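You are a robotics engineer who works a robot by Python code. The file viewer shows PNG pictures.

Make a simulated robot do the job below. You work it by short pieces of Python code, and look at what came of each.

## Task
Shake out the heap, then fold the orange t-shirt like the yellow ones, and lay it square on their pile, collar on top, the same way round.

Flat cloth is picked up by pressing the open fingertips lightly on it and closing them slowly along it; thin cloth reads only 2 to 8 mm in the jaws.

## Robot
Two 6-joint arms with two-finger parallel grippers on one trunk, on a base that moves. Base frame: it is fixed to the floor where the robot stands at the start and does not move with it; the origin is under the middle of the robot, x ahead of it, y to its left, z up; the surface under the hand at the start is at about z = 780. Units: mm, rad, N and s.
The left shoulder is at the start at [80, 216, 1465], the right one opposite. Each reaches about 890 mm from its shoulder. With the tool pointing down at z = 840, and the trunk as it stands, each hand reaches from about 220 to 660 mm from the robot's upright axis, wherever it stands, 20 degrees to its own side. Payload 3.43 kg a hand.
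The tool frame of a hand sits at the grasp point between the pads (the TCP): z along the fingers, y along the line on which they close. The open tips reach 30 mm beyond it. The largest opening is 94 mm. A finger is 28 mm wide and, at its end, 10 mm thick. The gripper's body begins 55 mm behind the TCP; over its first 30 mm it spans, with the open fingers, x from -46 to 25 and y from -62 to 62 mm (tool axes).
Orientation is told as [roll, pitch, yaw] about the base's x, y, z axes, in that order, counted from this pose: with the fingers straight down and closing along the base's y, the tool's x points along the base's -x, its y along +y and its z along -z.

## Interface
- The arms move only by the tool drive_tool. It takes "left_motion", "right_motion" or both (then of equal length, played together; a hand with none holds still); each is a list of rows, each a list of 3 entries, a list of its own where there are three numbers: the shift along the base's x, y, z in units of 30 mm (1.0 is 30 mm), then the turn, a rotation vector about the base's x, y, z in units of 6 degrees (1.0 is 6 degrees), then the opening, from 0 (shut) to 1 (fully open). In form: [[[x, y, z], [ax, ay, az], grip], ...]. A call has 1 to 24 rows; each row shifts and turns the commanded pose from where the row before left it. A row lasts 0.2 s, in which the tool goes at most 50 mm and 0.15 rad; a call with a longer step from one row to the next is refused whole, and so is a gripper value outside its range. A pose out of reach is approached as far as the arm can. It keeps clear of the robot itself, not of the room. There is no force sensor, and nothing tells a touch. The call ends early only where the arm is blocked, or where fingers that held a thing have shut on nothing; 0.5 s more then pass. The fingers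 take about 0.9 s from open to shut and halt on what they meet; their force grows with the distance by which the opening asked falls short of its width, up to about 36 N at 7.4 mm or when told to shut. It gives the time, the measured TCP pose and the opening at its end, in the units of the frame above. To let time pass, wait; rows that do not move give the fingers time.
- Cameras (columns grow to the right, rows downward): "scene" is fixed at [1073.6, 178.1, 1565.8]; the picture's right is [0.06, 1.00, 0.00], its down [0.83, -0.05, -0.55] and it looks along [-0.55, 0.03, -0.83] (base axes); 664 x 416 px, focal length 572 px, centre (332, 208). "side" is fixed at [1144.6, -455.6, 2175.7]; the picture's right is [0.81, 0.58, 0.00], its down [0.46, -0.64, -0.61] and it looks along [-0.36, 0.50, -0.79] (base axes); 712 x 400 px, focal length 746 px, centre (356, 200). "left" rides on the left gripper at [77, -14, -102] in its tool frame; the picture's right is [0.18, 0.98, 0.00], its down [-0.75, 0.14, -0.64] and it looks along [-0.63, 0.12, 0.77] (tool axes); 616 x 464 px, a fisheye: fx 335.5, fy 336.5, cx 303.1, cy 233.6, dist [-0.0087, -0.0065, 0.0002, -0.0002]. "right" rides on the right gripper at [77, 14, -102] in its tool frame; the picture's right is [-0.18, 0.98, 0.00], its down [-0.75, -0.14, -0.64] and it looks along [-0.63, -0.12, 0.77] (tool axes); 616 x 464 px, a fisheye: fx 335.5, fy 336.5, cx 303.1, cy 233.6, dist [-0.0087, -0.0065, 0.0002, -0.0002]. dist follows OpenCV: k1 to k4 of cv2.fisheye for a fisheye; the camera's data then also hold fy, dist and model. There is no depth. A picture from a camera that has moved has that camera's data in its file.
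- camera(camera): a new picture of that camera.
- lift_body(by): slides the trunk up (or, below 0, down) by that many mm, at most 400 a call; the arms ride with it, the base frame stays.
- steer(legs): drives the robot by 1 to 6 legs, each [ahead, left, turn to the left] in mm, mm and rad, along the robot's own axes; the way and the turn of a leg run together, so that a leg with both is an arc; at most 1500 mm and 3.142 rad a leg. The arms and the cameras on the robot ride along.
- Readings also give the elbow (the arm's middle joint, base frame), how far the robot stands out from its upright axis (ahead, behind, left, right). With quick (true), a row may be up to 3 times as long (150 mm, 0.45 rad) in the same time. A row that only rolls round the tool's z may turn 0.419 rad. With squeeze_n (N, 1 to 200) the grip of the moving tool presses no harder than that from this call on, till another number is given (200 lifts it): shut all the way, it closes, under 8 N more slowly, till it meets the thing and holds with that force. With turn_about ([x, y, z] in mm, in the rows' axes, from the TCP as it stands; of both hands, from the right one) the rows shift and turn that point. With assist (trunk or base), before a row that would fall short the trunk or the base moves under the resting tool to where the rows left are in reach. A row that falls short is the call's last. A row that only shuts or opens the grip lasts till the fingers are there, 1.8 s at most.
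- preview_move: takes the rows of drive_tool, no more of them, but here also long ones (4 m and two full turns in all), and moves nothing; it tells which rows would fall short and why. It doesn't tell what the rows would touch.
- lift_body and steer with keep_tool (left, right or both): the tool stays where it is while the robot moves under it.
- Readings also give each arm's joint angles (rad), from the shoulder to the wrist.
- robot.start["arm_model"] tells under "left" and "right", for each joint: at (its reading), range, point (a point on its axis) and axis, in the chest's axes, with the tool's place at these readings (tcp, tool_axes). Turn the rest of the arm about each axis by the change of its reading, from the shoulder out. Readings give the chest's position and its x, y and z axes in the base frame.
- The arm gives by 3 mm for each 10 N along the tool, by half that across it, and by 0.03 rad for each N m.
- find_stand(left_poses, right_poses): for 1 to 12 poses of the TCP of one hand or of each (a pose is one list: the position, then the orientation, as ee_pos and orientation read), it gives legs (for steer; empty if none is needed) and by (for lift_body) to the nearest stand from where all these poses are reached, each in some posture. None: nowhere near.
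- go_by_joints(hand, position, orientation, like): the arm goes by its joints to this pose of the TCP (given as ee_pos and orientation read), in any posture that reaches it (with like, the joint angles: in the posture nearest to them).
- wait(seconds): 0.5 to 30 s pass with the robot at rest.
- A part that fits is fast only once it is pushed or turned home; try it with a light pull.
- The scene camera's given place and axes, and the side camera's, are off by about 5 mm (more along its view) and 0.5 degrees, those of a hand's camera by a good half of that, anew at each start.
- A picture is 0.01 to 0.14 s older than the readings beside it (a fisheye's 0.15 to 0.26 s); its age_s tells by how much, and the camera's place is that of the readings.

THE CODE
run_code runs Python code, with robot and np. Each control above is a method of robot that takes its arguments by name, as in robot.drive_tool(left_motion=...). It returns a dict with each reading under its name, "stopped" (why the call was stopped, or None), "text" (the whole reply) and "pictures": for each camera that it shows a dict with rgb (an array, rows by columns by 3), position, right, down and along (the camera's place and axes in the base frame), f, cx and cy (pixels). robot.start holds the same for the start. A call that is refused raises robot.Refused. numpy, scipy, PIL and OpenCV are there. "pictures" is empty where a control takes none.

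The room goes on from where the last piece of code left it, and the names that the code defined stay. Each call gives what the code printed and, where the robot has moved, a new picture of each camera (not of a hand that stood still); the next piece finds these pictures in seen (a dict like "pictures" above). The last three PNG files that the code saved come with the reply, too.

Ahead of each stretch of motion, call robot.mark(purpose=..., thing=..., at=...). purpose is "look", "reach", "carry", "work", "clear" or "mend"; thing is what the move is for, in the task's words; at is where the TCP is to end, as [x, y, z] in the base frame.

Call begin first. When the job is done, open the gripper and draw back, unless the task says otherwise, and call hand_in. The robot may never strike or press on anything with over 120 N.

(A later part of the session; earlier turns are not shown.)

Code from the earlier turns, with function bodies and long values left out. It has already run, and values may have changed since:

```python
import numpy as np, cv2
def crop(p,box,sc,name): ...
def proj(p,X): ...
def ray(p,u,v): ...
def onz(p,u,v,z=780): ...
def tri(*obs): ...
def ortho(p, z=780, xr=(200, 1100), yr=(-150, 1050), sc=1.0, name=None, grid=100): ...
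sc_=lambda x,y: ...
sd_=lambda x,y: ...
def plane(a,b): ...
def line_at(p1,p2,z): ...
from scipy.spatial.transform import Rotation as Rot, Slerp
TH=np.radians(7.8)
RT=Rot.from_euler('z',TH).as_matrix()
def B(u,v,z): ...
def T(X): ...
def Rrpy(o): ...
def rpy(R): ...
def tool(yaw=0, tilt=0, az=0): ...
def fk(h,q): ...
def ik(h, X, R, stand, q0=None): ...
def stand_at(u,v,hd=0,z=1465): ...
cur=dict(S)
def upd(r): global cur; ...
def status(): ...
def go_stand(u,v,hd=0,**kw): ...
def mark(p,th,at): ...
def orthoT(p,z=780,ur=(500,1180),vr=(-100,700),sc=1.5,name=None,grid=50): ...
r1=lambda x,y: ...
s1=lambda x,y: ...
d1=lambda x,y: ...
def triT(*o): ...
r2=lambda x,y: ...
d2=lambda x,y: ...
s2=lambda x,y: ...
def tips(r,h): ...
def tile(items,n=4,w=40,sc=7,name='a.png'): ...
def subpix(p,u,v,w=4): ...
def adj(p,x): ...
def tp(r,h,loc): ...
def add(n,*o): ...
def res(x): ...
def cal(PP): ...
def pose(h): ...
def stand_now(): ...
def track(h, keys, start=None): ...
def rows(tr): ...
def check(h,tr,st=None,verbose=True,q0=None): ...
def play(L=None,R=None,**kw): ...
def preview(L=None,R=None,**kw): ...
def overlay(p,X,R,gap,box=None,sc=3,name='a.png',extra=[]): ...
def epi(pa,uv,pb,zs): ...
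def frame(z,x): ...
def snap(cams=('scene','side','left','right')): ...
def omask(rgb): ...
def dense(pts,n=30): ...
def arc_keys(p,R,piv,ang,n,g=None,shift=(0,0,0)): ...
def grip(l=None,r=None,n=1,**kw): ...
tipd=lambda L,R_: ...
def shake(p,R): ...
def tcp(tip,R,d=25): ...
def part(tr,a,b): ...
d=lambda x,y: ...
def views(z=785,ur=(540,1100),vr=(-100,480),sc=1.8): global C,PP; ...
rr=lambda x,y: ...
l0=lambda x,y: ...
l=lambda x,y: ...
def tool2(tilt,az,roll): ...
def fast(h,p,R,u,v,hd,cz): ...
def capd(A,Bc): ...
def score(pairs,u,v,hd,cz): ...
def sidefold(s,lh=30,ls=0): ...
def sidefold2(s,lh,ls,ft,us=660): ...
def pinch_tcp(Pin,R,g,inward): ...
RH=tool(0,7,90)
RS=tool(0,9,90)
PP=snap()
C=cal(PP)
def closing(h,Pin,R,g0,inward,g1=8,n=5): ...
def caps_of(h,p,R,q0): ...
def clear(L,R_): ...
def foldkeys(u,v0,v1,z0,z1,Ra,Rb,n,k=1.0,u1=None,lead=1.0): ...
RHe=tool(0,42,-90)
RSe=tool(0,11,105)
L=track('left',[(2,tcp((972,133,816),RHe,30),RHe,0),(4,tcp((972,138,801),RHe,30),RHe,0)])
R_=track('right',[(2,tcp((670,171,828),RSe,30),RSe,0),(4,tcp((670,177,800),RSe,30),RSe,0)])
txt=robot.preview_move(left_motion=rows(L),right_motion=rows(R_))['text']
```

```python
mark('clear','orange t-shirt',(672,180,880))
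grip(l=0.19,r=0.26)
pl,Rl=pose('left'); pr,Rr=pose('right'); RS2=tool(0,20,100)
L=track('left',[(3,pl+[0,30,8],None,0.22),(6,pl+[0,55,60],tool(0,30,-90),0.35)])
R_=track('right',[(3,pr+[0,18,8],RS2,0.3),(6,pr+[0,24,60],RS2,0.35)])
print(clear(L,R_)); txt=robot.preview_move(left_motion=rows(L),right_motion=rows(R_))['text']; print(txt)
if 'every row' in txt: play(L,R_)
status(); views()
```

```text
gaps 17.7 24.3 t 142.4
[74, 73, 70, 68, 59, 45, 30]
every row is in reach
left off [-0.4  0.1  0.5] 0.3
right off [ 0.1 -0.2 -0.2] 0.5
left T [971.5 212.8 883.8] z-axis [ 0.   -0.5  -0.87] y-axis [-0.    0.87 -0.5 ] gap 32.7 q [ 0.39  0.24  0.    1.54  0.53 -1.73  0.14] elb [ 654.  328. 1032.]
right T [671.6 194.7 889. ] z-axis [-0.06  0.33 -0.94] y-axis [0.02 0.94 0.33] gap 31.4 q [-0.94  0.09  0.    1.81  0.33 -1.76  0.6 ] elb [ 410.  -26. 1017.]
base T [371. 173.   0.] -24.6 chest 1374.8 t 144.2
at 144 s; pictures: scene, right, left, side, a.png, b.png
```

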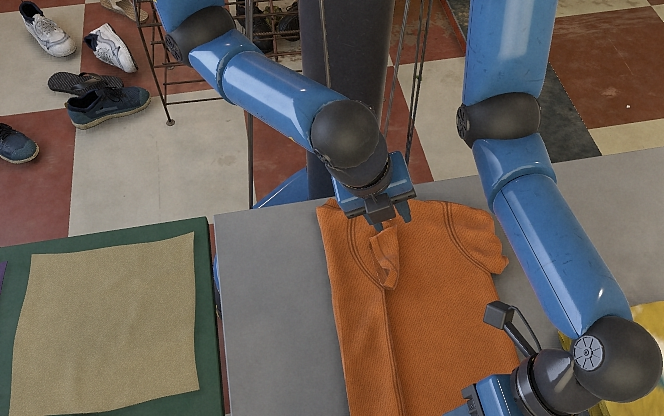

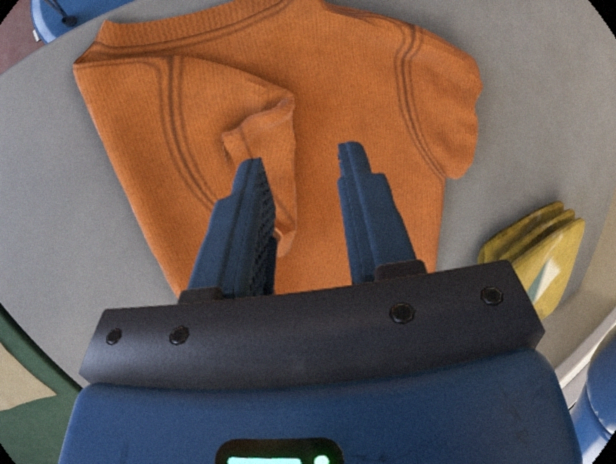

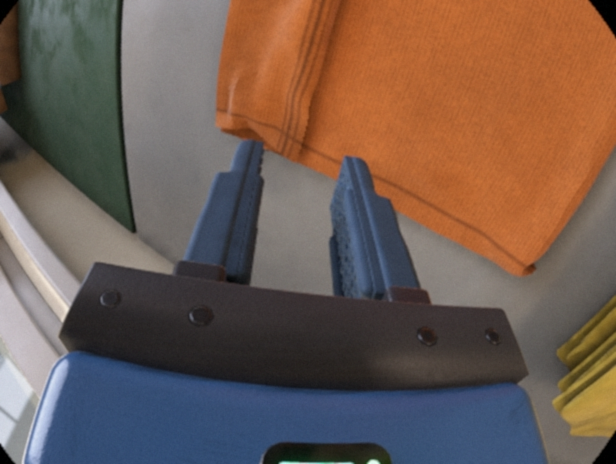

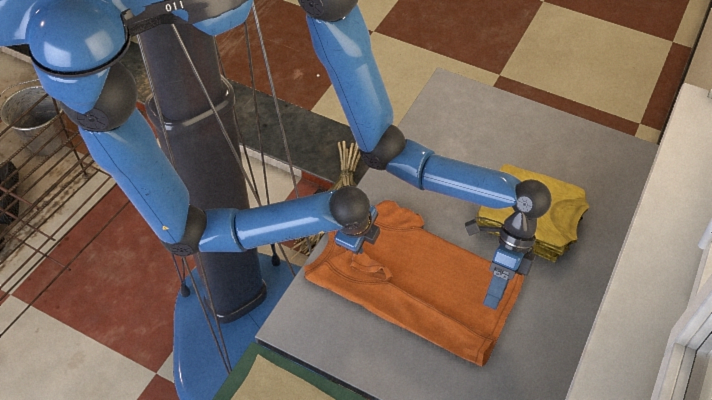

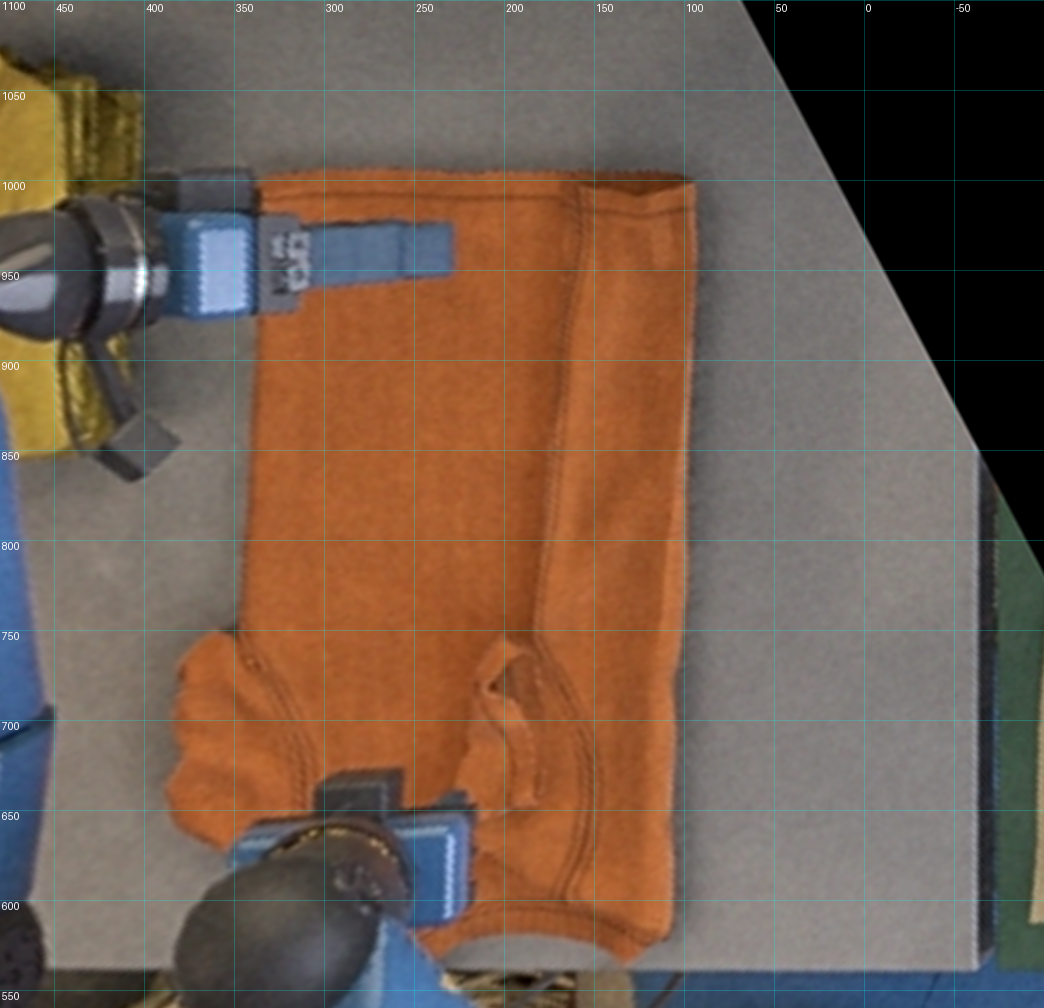

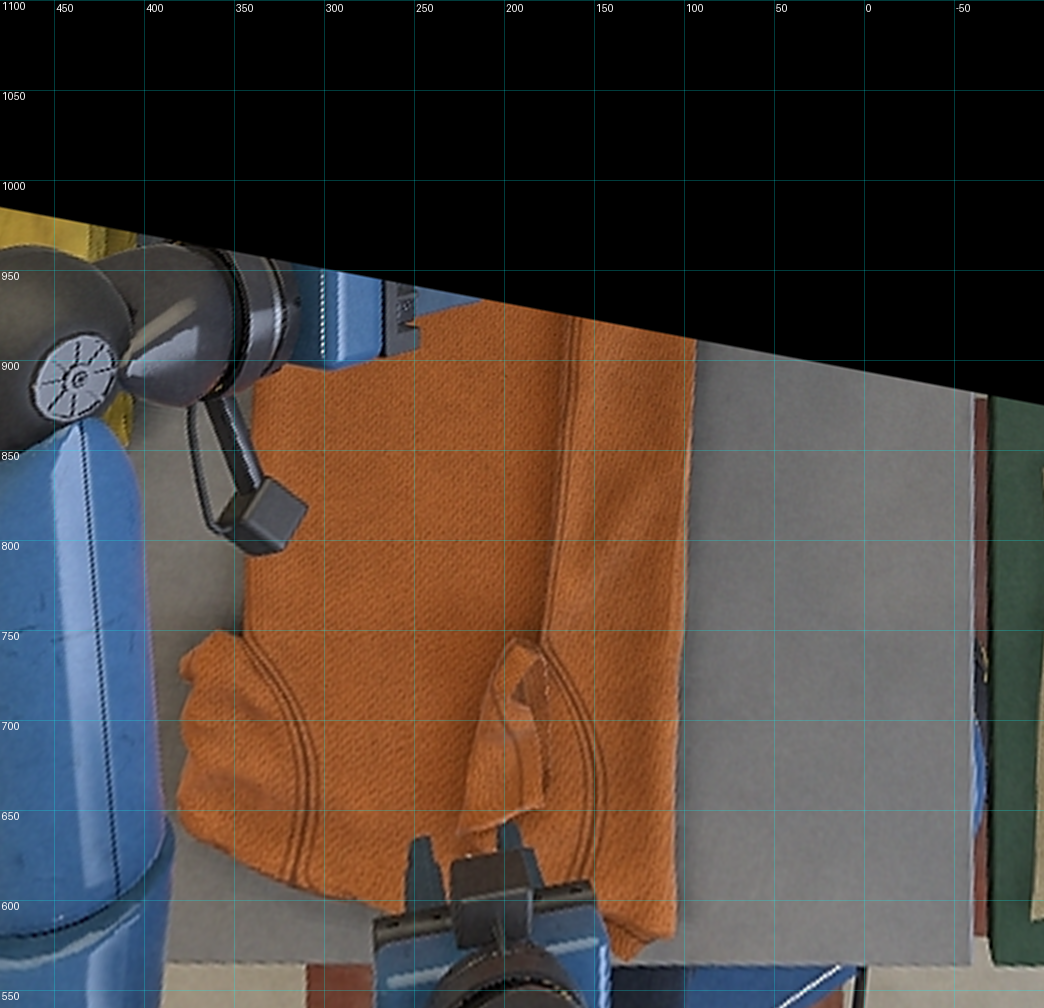

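```python
crop(PP['right'],(170,50,350,280),5,'a.png'); crop(PP['scene'],(340,205,430,305),9,'b.png'); crop(PP['side'],(320,240,410,305),11,'c.png')
```

```text
at 144 s; pictures: a.png, b.png, c.png
```

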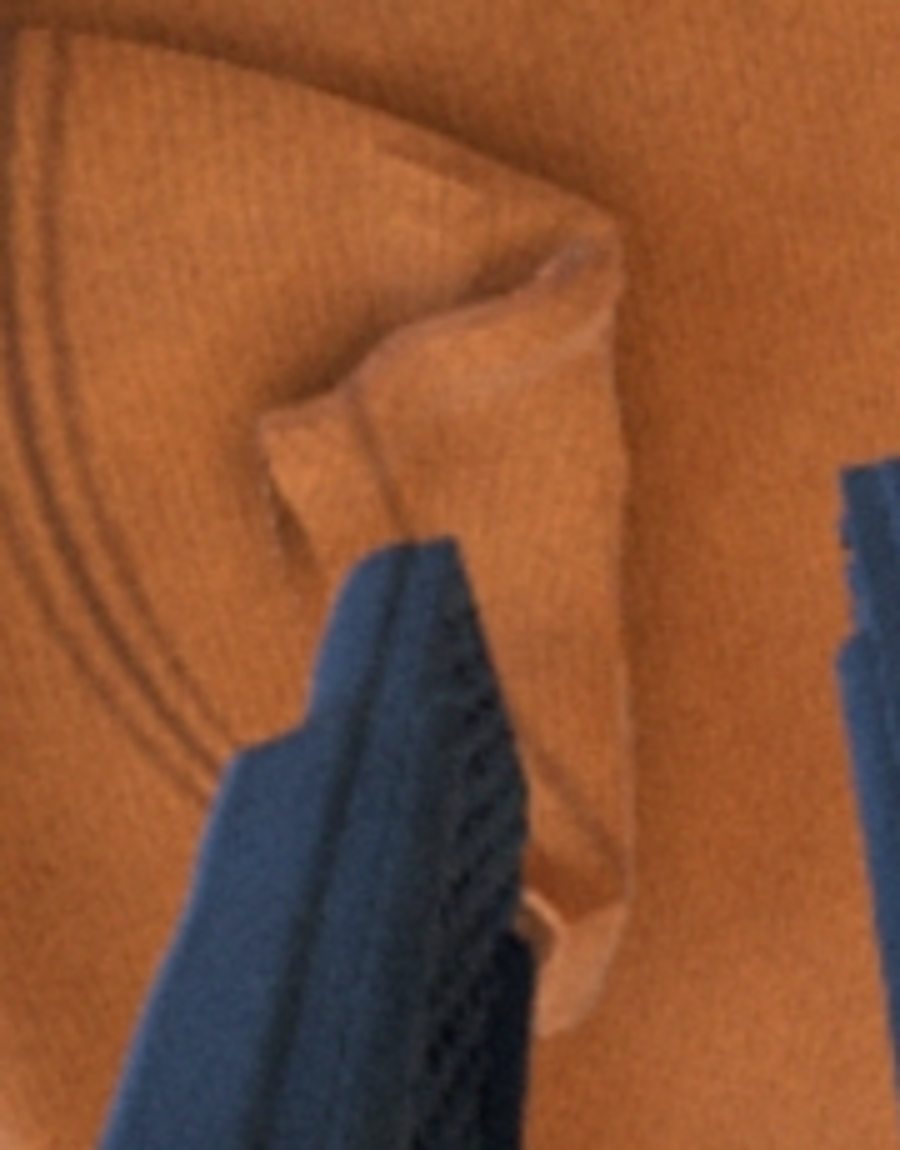

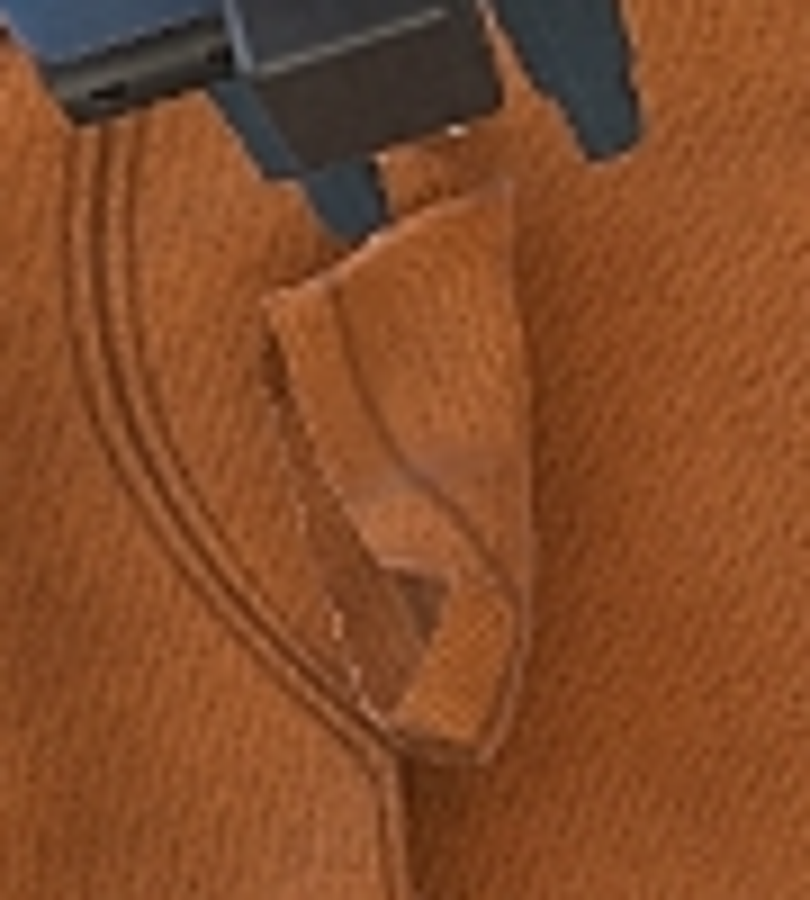

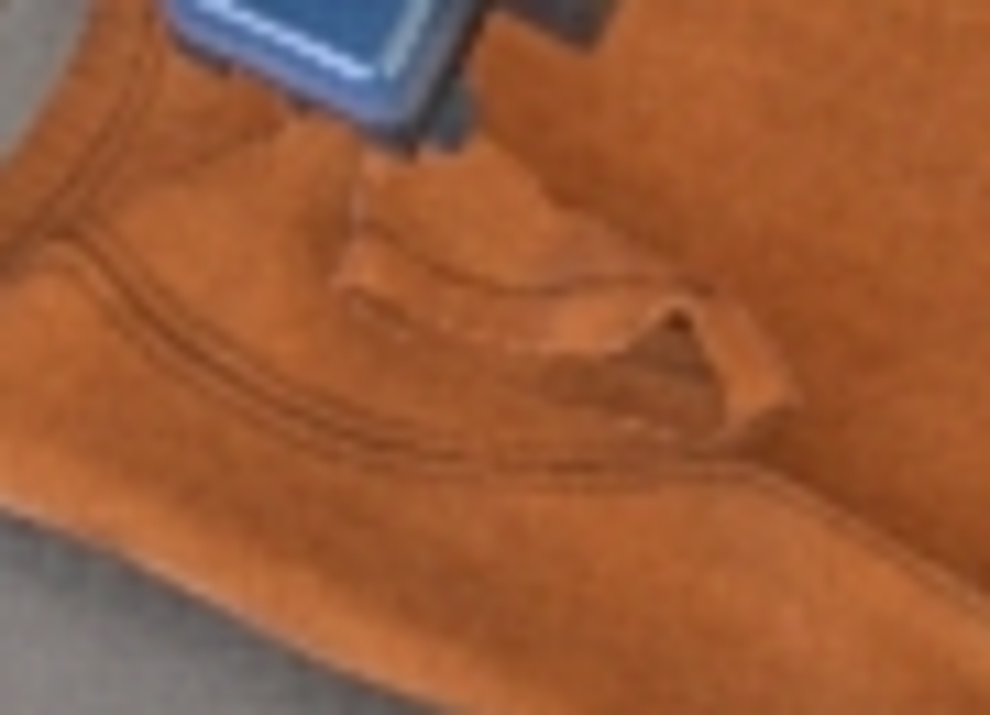

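```python
rr=lambda x,y:(C['right'],170+x/5,50+y/5); s=lambda x,y:(C['scene'],340+x/9,205+y/9); d=lambda x,y:(C['side'],320+x/11,240+y/11)
print('corner',triT(rr(262,425),s(265,302),d(338,280)))
print('hemline',triT(rr(350,398),s(333,285),d(362,225)))
print('fold near',triT(rr(610,255),s(510,180)))
print('loop top',triT(rr(560,925),s(450,580),d(680,305)))
print('armpit',triT(s(395,765),d(745,465)))
print('seam top',triT(rr(20,28),d(60,232)))
print('collar tip',triT((C['right'],104,19),(C['scene'],331,197.5)))
```

```text
corner (array([658.9, 177.9, 794.1]), array([1.3, 0.8, 0.8]))
hemline (array([658.6, 189.3, 797.1]), array([0.6, 1.1, 1.3]))
fold near (array([649.7, 222. , 805.7]), array([0., 0.]))
loop top (array([726.8, 192.3, 815. ]), array([1.7, 1.2, 0.9]))
armpit (array([747.5, 178.9, 791. ]), array([0.3, 0.3]))
seam top (array([603.5, 165.4, 788.7]), array([1.7, 1.7]))
collar tip (array([567.2, 133.7, 786.6]), array([0., 0.]))
at 144 s; pictures: none, as the robot has not moved
```

```python
RK=tool(0,13,90); gk=30
def outer_tcp(v_out,z_low,u,R,g,s=1):
    # TCP such that the outer finger's inner face is at v_out and its lowest corner at z_low; s=+1: outer finger on the -v side
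    Rt=RT.T@R; y=Rt[:,1]*np.sign(Rt[1,1])*s; z=Rt[:,2]
    X=np.array([u,v_out,0.])-30*z+g/2*y
    X[2]=z_low-min((30*z-(g/2+10)*y)[2],(30*z-g/2*y)[2]); return X
a0=outer_tcp(169,790.5,674,RK,gk)
R_=track('right',[(3,a0+[0,0,12],RK,gk/94),(5,a0,RK,gk/94)])
txt=robot.preview_move(right_motion=rows(R_))['text']; print(txt,a0)
mark('reach','orange t-shirt (right sleeve end)',a0)
if 'every row' in txt: play(R=R_)
status()
```

```text
every row is in reach [674.         176.86701934 825.3548783 ]
right off [-0.1  0.2  0.3] 0.4
left T [971.8 212.8 883.4] z-axis [ 0.   -0.5  -0.87] y-axis [-0.    0.87 -0.5 ] gap 32.7 q [ 0.39  0.24  0.    1.54  0.53 -1.73  0.14] elb [ 654.  328. 1032.]
right T [673.9 177.1 825.7] z-axis [ 0.    0.23 -0.97] y-axis [-0.    0.97  0.23] gap 31.4 q [-0.96  0.04  0.    1.68  0.2  -1.6   0.55] elb [ 397.  -32. 1015.]
base T [371. 173.   0.] -24.6 chest 1374.8 t 145.7
at 146 s; pictures: scene, right, side
```

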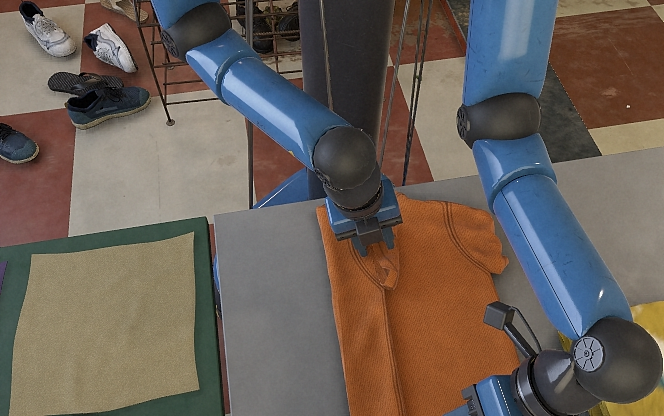

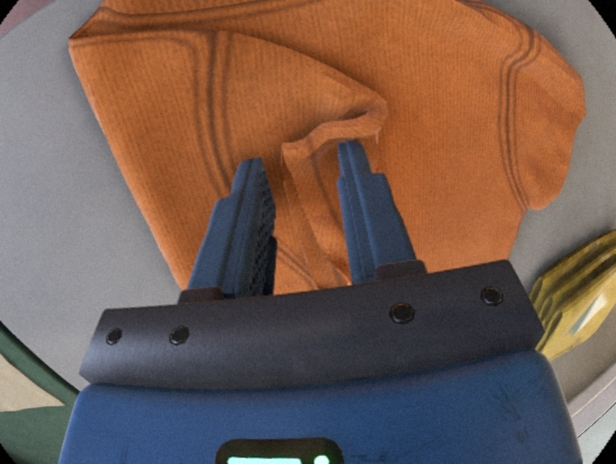

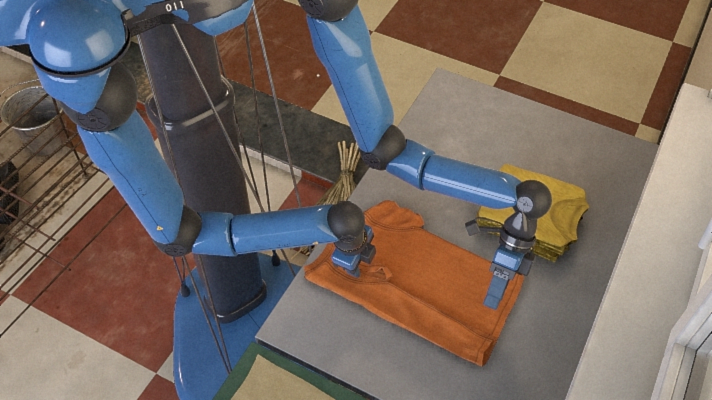

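```python
R_=track('right',[(1,outer_tcp(176,790.5,674,RK,22),RK,22/94),(2,outer_tcp(183,790.5,674,RK,14),RK,14/94),(3,outer_tcp(190,791,674,RK,5),RK,0),(5,None,None,0)])
mark('work','orange t-shirt (turn the right sleeve end out)',(672,232,828))
play(R=R_); print(cur['right_finger_gap'])
RK2=tool(0,22,90)
R_=track('right',[(2,tcp((673,203,812),tool(0,17,90),30),tool(0,17,90),0),(4,tcp((671,222,819),RK2,30),RK2,0)])
txt=robot.preview_move(right_motion=rows(R_))['text']; print(txt)
if 'every row' in txt: play(R=R_)
status()
```

```text
right off [ 0.  -0.  -0.1] 0.2
3.3
every row is in reach
right off [0.6 0.1 0.2] 0.2
left T [971.8 212.7 883.5] z-axis [ 0.   -0.5  -0.87] y-axis [-0.    0.87 -0.5 ] gap 32.7 q [ 0.39  0.24  0.    1.54  0.53 -1.73  0.14] elb [ 654.  328. 1032.]
right T [671.6 210.9 847. ] z-axis [-0.    0.37 -0.93] y-axis [0.   0.93 0.37] gap 3.2 q [-0.97  0.05  0.    1.71  0.33 -1.56  0.57] elb [ 399.  -30. 1015.]
base T [371. 173.   0.] -24.6 chest 1374.8 t 148.6
at 149 s; pictures: scene, right, side
```

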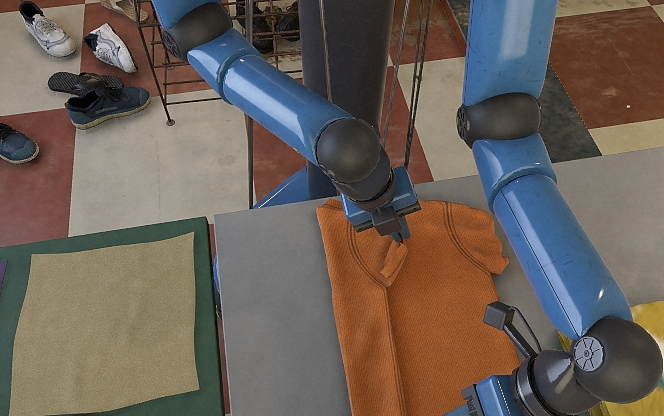

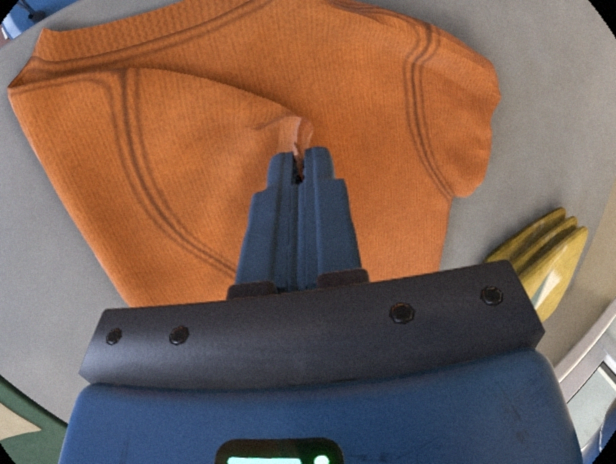

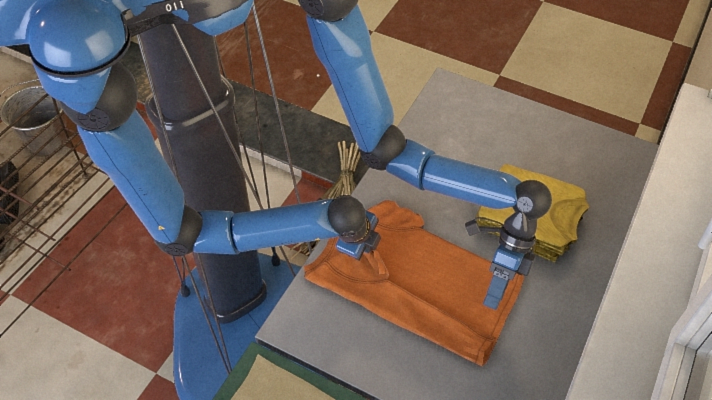

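```python
RK3=tool(0,29,90); RK4=tool(0,35,90)
R_=track('right',[(2,tcp((673,237,807),RK3,30),RK3,0),(3,tcp((674,242,799),RK3,30),RK3,0)])
txt=robot.preview_move(right_motion=rows(R_))['text']; print(txt)
if 'every row' in txt:
    play(R=R_); mark('clear','orange t-shirt',(674,258,860)); grip(r=0.18)
    R_=track('right',[(2,tcp((674,260,803),tool(0,32,90),30),tool(0,32,90),0.18),(4,tcp((674,277,806),RK4,30),RK4,0.18),(6,tcp((678,272,850),RK4,30),RK4,0.25)])
    txt=robot.preview_move(right_motion=rows(R_))['text']; print(txt)
    if 'every row' in txt: play(R=R_)
status(); views()
```

```text
every row is in reach
right off [ 0.2  0.1 -0.2] 0.4
gaps 32.7 17.2 t 154.7
every row is in reach
right off [ 0.2  0.7 -0.1] 0.4
left T [971.8 212.8 883.4] z-axis [ 0.   -0.5  -0.87] y-axis [-0.    0.87 -0.5 ] gap 32.7 q [ 0.39  0.24  0.    1.54  0.53 -1.73  0.14] elb [ 654.  328. 1032.]
right T [678.2 255.5 874.5] z-axis [ 0.01  0.57 -0.82] y-axis [0.   0.82 0.57] gap 23.2 q [-0.97  0.07  0.    1.7   0.52 -1.44  0.57] elb [ 404.  -27. 1016.]
base T [371. 173.   0.] -24.6 chest 1374.8 t 156.5
at 157 s; pictures: scene, right, side, a.png, b.png
```

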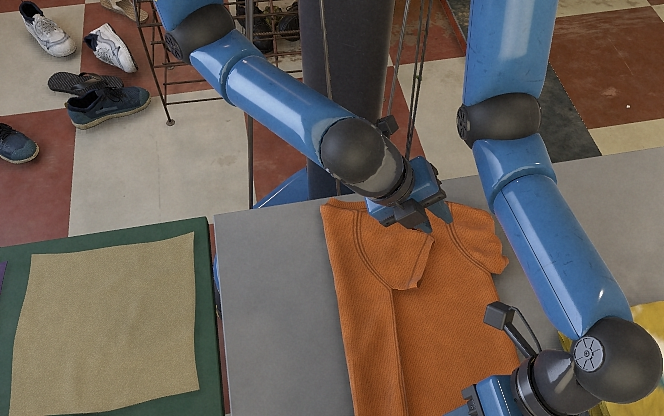

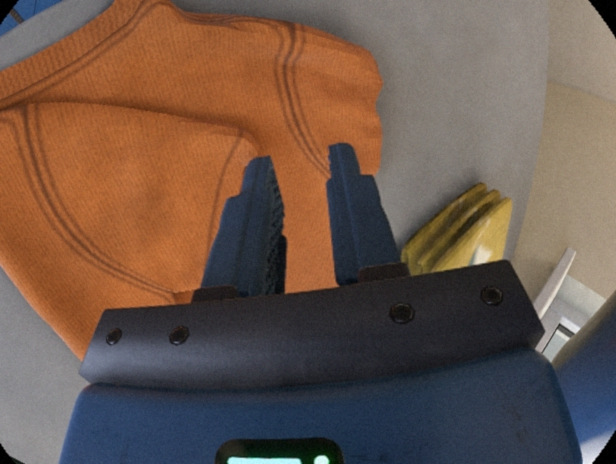

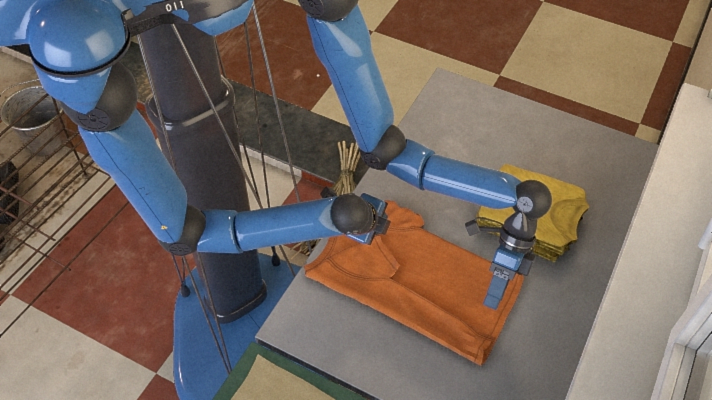

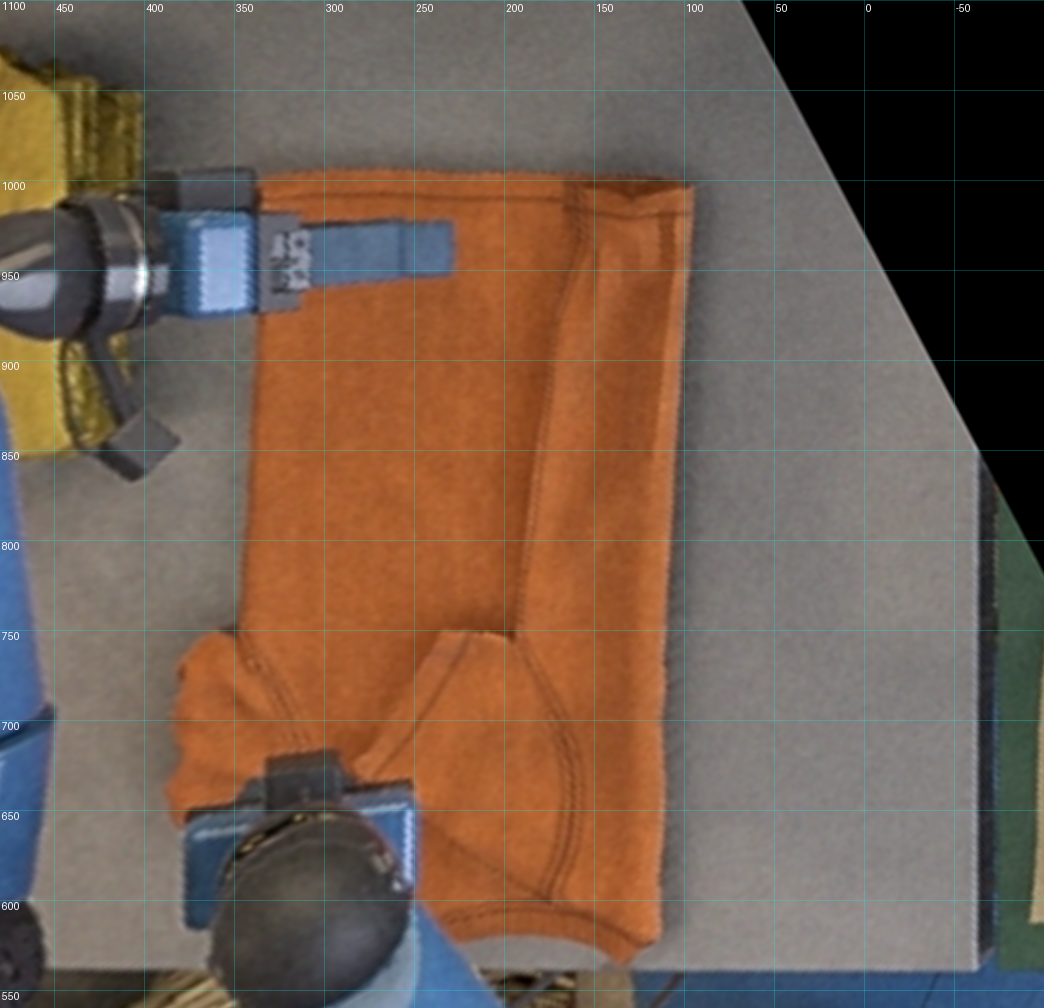

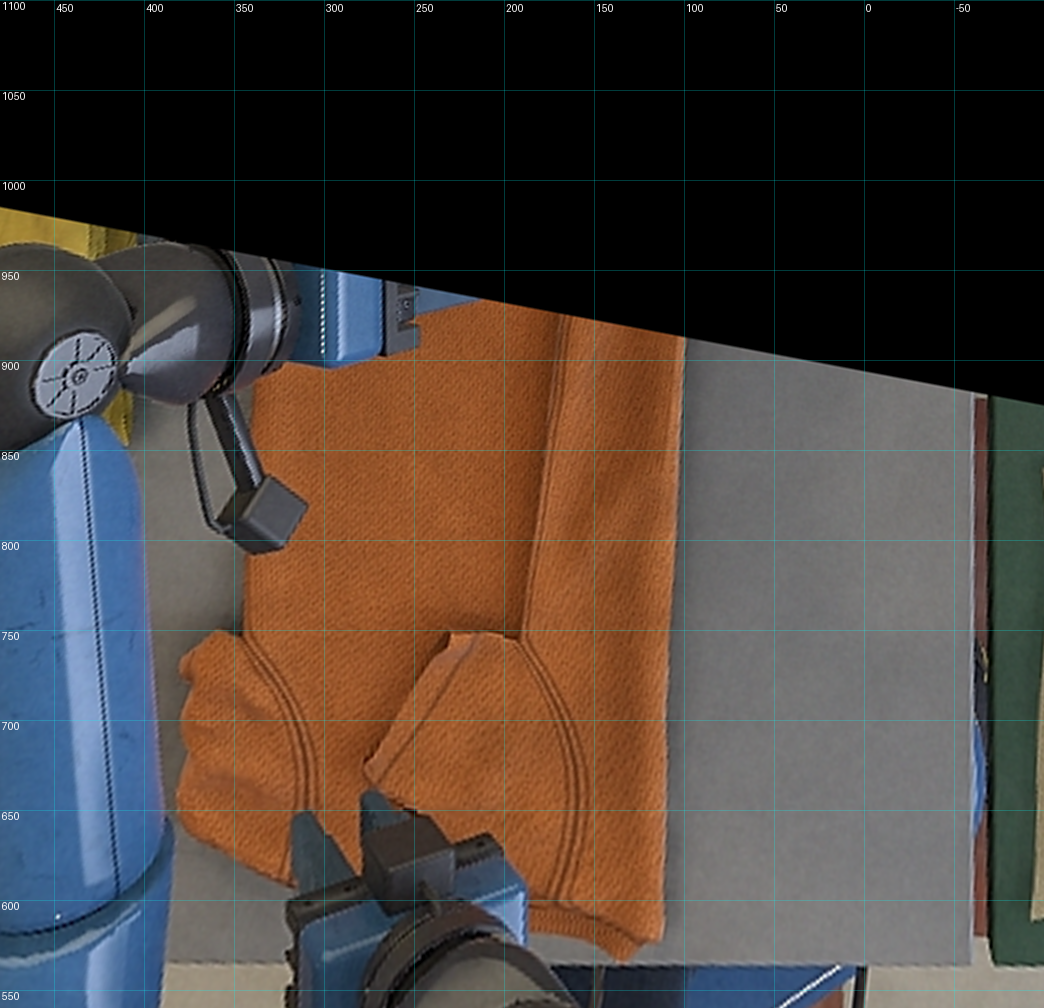

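```python
RH=tool(0,7,-90); RS=tool(0,9,-90)
PH=np.array([976,310,784.]); PS=np.array([676,351,787.5])
aH=pinch_tcp(PH,RH,42,(0,-1,0)); aS=pinch_tcp(PS,RS,46,(0,-1,0))
b=cur['robot x, y, heading']; bt=T([b[0],b[1],0]); turn=27-np.degrees(b[2]-TH)
Rz=Rot.from_euler('z',np.radians(-turn)).as_matrix()
pre=lambda p:bt+Rz@(np.array(p)-bt)
tR=pre(aH+[0,0,85]); tL=pre(aS+[0,0,75]); print(tR,tL)
R_=track('right',[(5,(720,110,900),tool(-12,18,70),0.35),(10,(800,-70,905),tool(-32,4,0),0.45),(15,tR,Rz@RH,42/94)])
L=track('left',[(5,(930,205,905),tool(-10,22,-90),0.4),(10,(830,150,900),tool(-32,14,-120),0.45),(15,tL,Rz@RS,46/94)])
check('left',L);check('right',R_); print(clear(L,R_)); preview(L,R_)
```

```text
[ 873.33764384 -200.630758    896.21712834] [721.34904609  61.71935546 888.53265752]
left rows 15 max step 30.5 0.083 ik err 0.0 at 15 max dq 0.1 q end [-0.43 -0.04  0.    1.98  0.17 -1.94  0.02] min elbow z 1011.0
right rows 15 max step 42.1 0.09 ik err 0.0 at 14 max dq 0.15 q end [-0.2   0.6   0.    1.09 -0.1  -1.77  0.66] min elbow z 1014.0
[7, 19, 37, 60, 80, 101, 112, 89, 73, 70, 81, 105, 111, 122, 138, 126]
every row is in reach
at 157 s; pictures: scene, side
```

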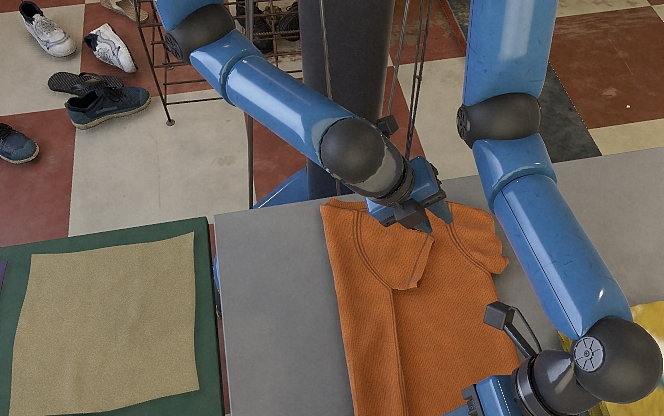

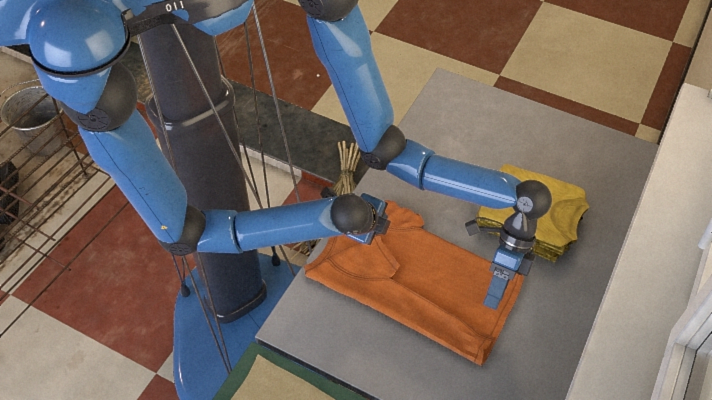

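```python
mark('reach','orange t-shirt (left side: hem and sleeve)',aH)
play(L,R_); go_stand(bt[0],bt[1]-2,27); upd(robot.wait(seconds=1)); status()
PP=snap(); C=cal(PP)
overlay(C['right'],aH,RH,42,(150,0,450,260),3.4,'a.png'); overlay(C['left'],aS,RS,46,(150,0,450,260),3.4,'b.png')
```

```text
left off [-0.9  0.1  0.2] 0.5
right off [-0.6 -0.5  0.7] 0.5
left T [673.1 376.3 888.1] z-axis [ 0.   -0.15 -0.99] y-axis [ 0.01  0.99 -0.15] gap 44.7 q [-0.44 -0.04  0.    1.98  0.16 -1.94  0.02] elb [ 363.  398. 1011.]
right T [973.  331.4 896.6] z-axis [-0.01 -0.12 -0.99] y-axis [-0.    0.99 -0.12] gap 42.2 q [-0.2   0.61  0.    1.09 -0.09 -1.77  0.65] elb [ 722.  158. 1098.]
base T [364. 167.   0.] 26.9 chest 1374.8 t 163.6
at 164 s; pictures: scene, right, left, side, a.png, b.png
```

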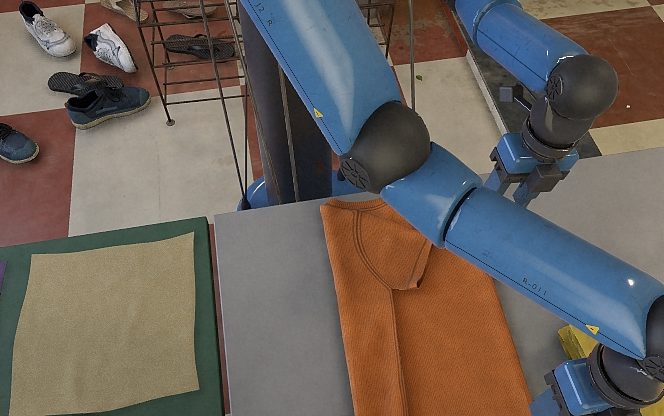

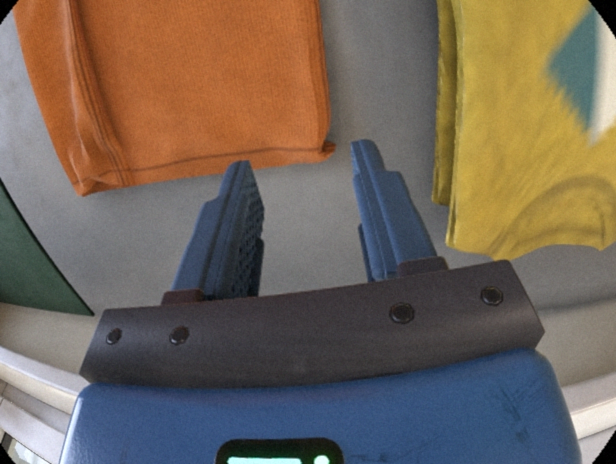

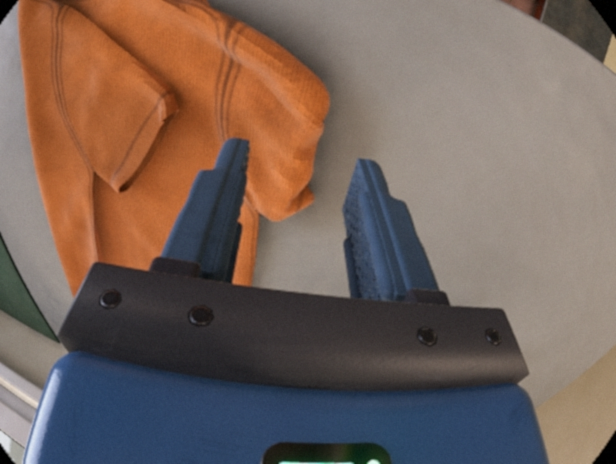

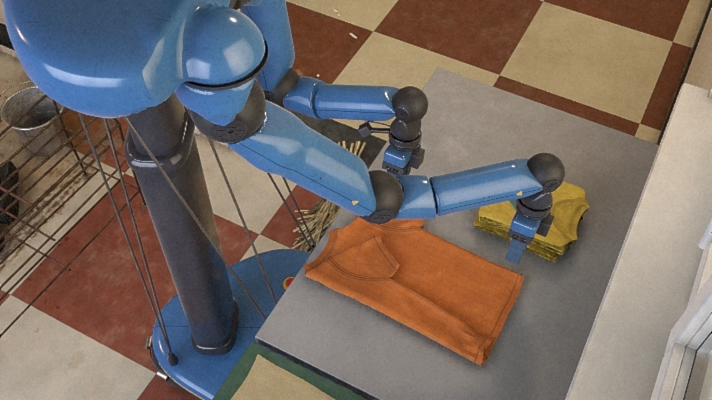

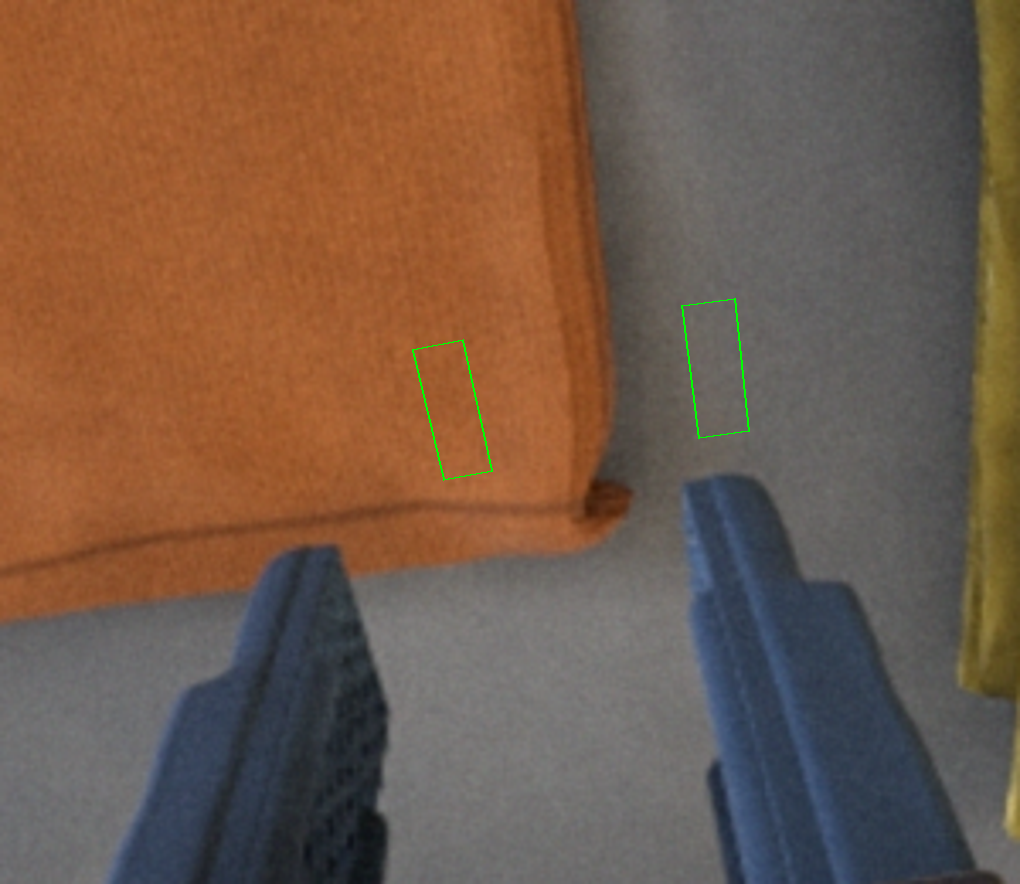

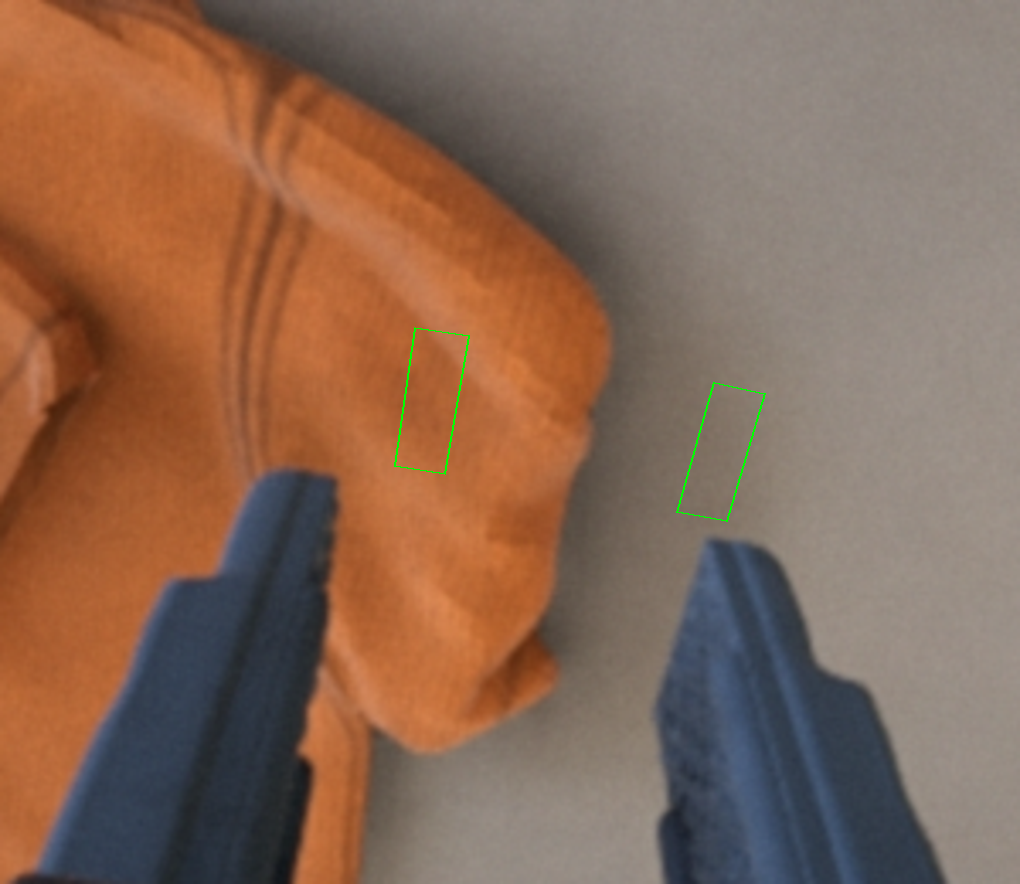

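```python
PH=np.array([977,310,784.5]); PS=np.array([674,351,787.5])
aH=pinch_tcp(PH,RH,42,(0,-1,0)); aS=pinch_tcp(PS,RS,46,(0,-1,0))
R_=track('right',[(4,aH+[0,0,6],RH,42/94),(5,aH,RH,None)]); L=track('left',[(4,aS+[0,0,6],RS,46/94),(5,aS,RS,None)])
play(L,R_)
R_=closing('right',PH,RH,42,(0,-1,0)); L=closing('left',PS,RS,46,(0,-1,0),g1=12)
play(L,R_,squeeze_n=18); status()
```

```text
left off [-0.4 -0.1  1.3] 0.2
right off [-0.1  0.   1.7] 0.2
left off [0.1 0.2 0.4] 0.3
right off [0.  1.2 0.4] 0.3
left T [674.1 361.9 816.6] z-axis [-0.   -0.15 -0.99] y-axis [-0.    0.99 -0.15] gap 4.1 q [-0.48 -0.07  0.    1.78  0.16 -1.71  0.04] elb [ 355.  397. 1011.]
right T [977.  318.9 814.2] z-axis [-0.   -0.12 -0.99] y-axis [-0.    0.99 -0.12] gap 2.9 q [-0.18  0.63  0.    0.78 -0.1  -1.49  0.65] elb [ 731.  158. 1104.]
base T [364. 167.   0.] 26.9 chest 1374.8 t 167.6
at 168 s; pictures: scene, right, left, side
```

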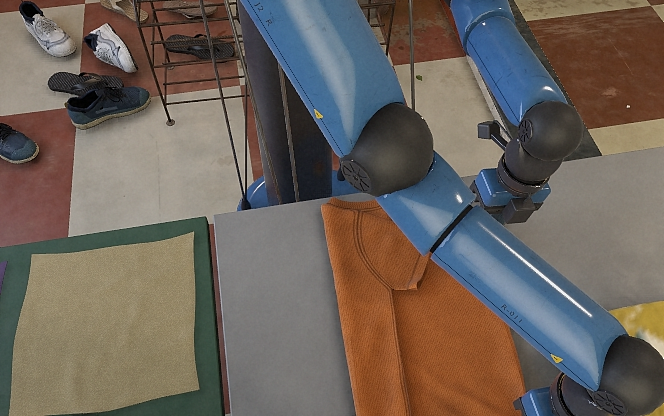

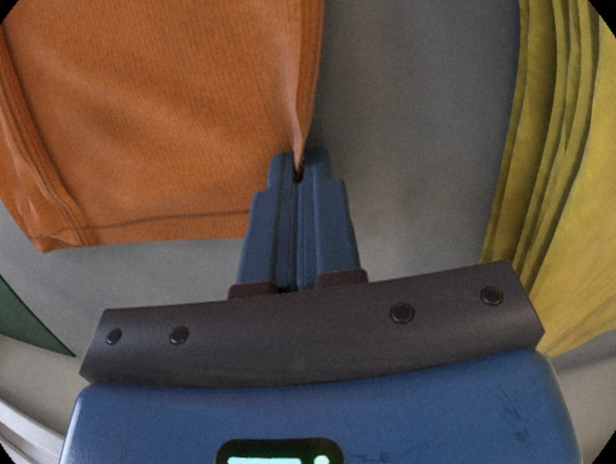

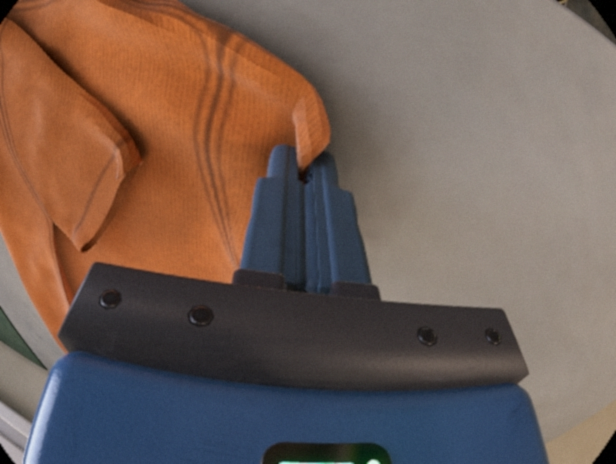

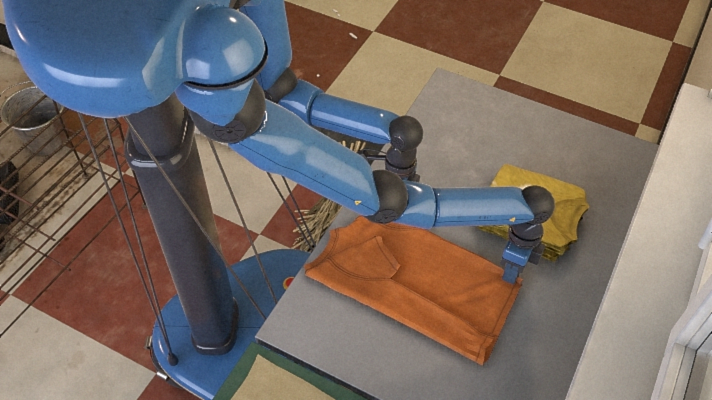

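```python
RHe=tool(0,42,90); RSe=tool(0,3,-90)
R_=track('right',foldkeys(977,314,229,784,801,RH,RHe,13,1.1,lead=1.45)); L=track('left',foldkeys(674,357,229,786,806,RS,RSe,13,0.85))
check('left',L);check('right',R_); print(clear(L,R_)); txt=robot.preview_move(left_motion=rows(L)[:9],right_motion=rows(R_)[:9])['text']; print(txt)
mark('work','orange t-shirt (fold the left side in)',L[0][-1])
if 'every row' in txt: play(part(L,0,9),part(R_,0,9))
status(); views(); orthoT(C['left'],z=790,ur=(540,900),vr=(60,420),sc=2.5,name='c.png')
```

```text
left rows 13 max step 19.3 0.01 ik err 0.0 at 4 max dq 0.06 q end [-0.91  0.03  0.    1.74  0.05 -1.75  0.45] min elbow z 1011.0
right rows 13 max step 15.6 0.117 ik err 0.0 at 8 max dq 0.13 q end [ 0.34  0.26  0.    1.24  0.73 -1.43  0.05] min elbow z 1034.0
[129, 132, 136, 140, 138, 129, 120, 112, 106, 100, 96, 96, 98, 97]
every row is in reach
left off [-0.6  0.1 -0.3] 0.4
right off [ 0.1  0.  -0.5] 0.4
left T [673.4 253.4 871.1] z-axis [ 0.   -0.09 -1.  ] y-axis [ 0.    1.   -0.09] gap 4.4 q [-0.83  0.01  0.    1.87  0.08 -1.85  0.39] elb [ 380.  383. 1013.]
right T [977.1 223.5 853.4] z-axis [ 0.    0.66 -0.75] y-axis [0.   0.75 0.66] gap 2.8 q [ 0.3   0.26  0.    1.35  0.72 -1.48  0.15] elb [ 663.   33. 1034.]
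base T [364. 167.   0.] 26.9 chest 1374.8 t 170.0
at 170 s; pictures: scene, right, left, side, a.png, b.png, c.png
```

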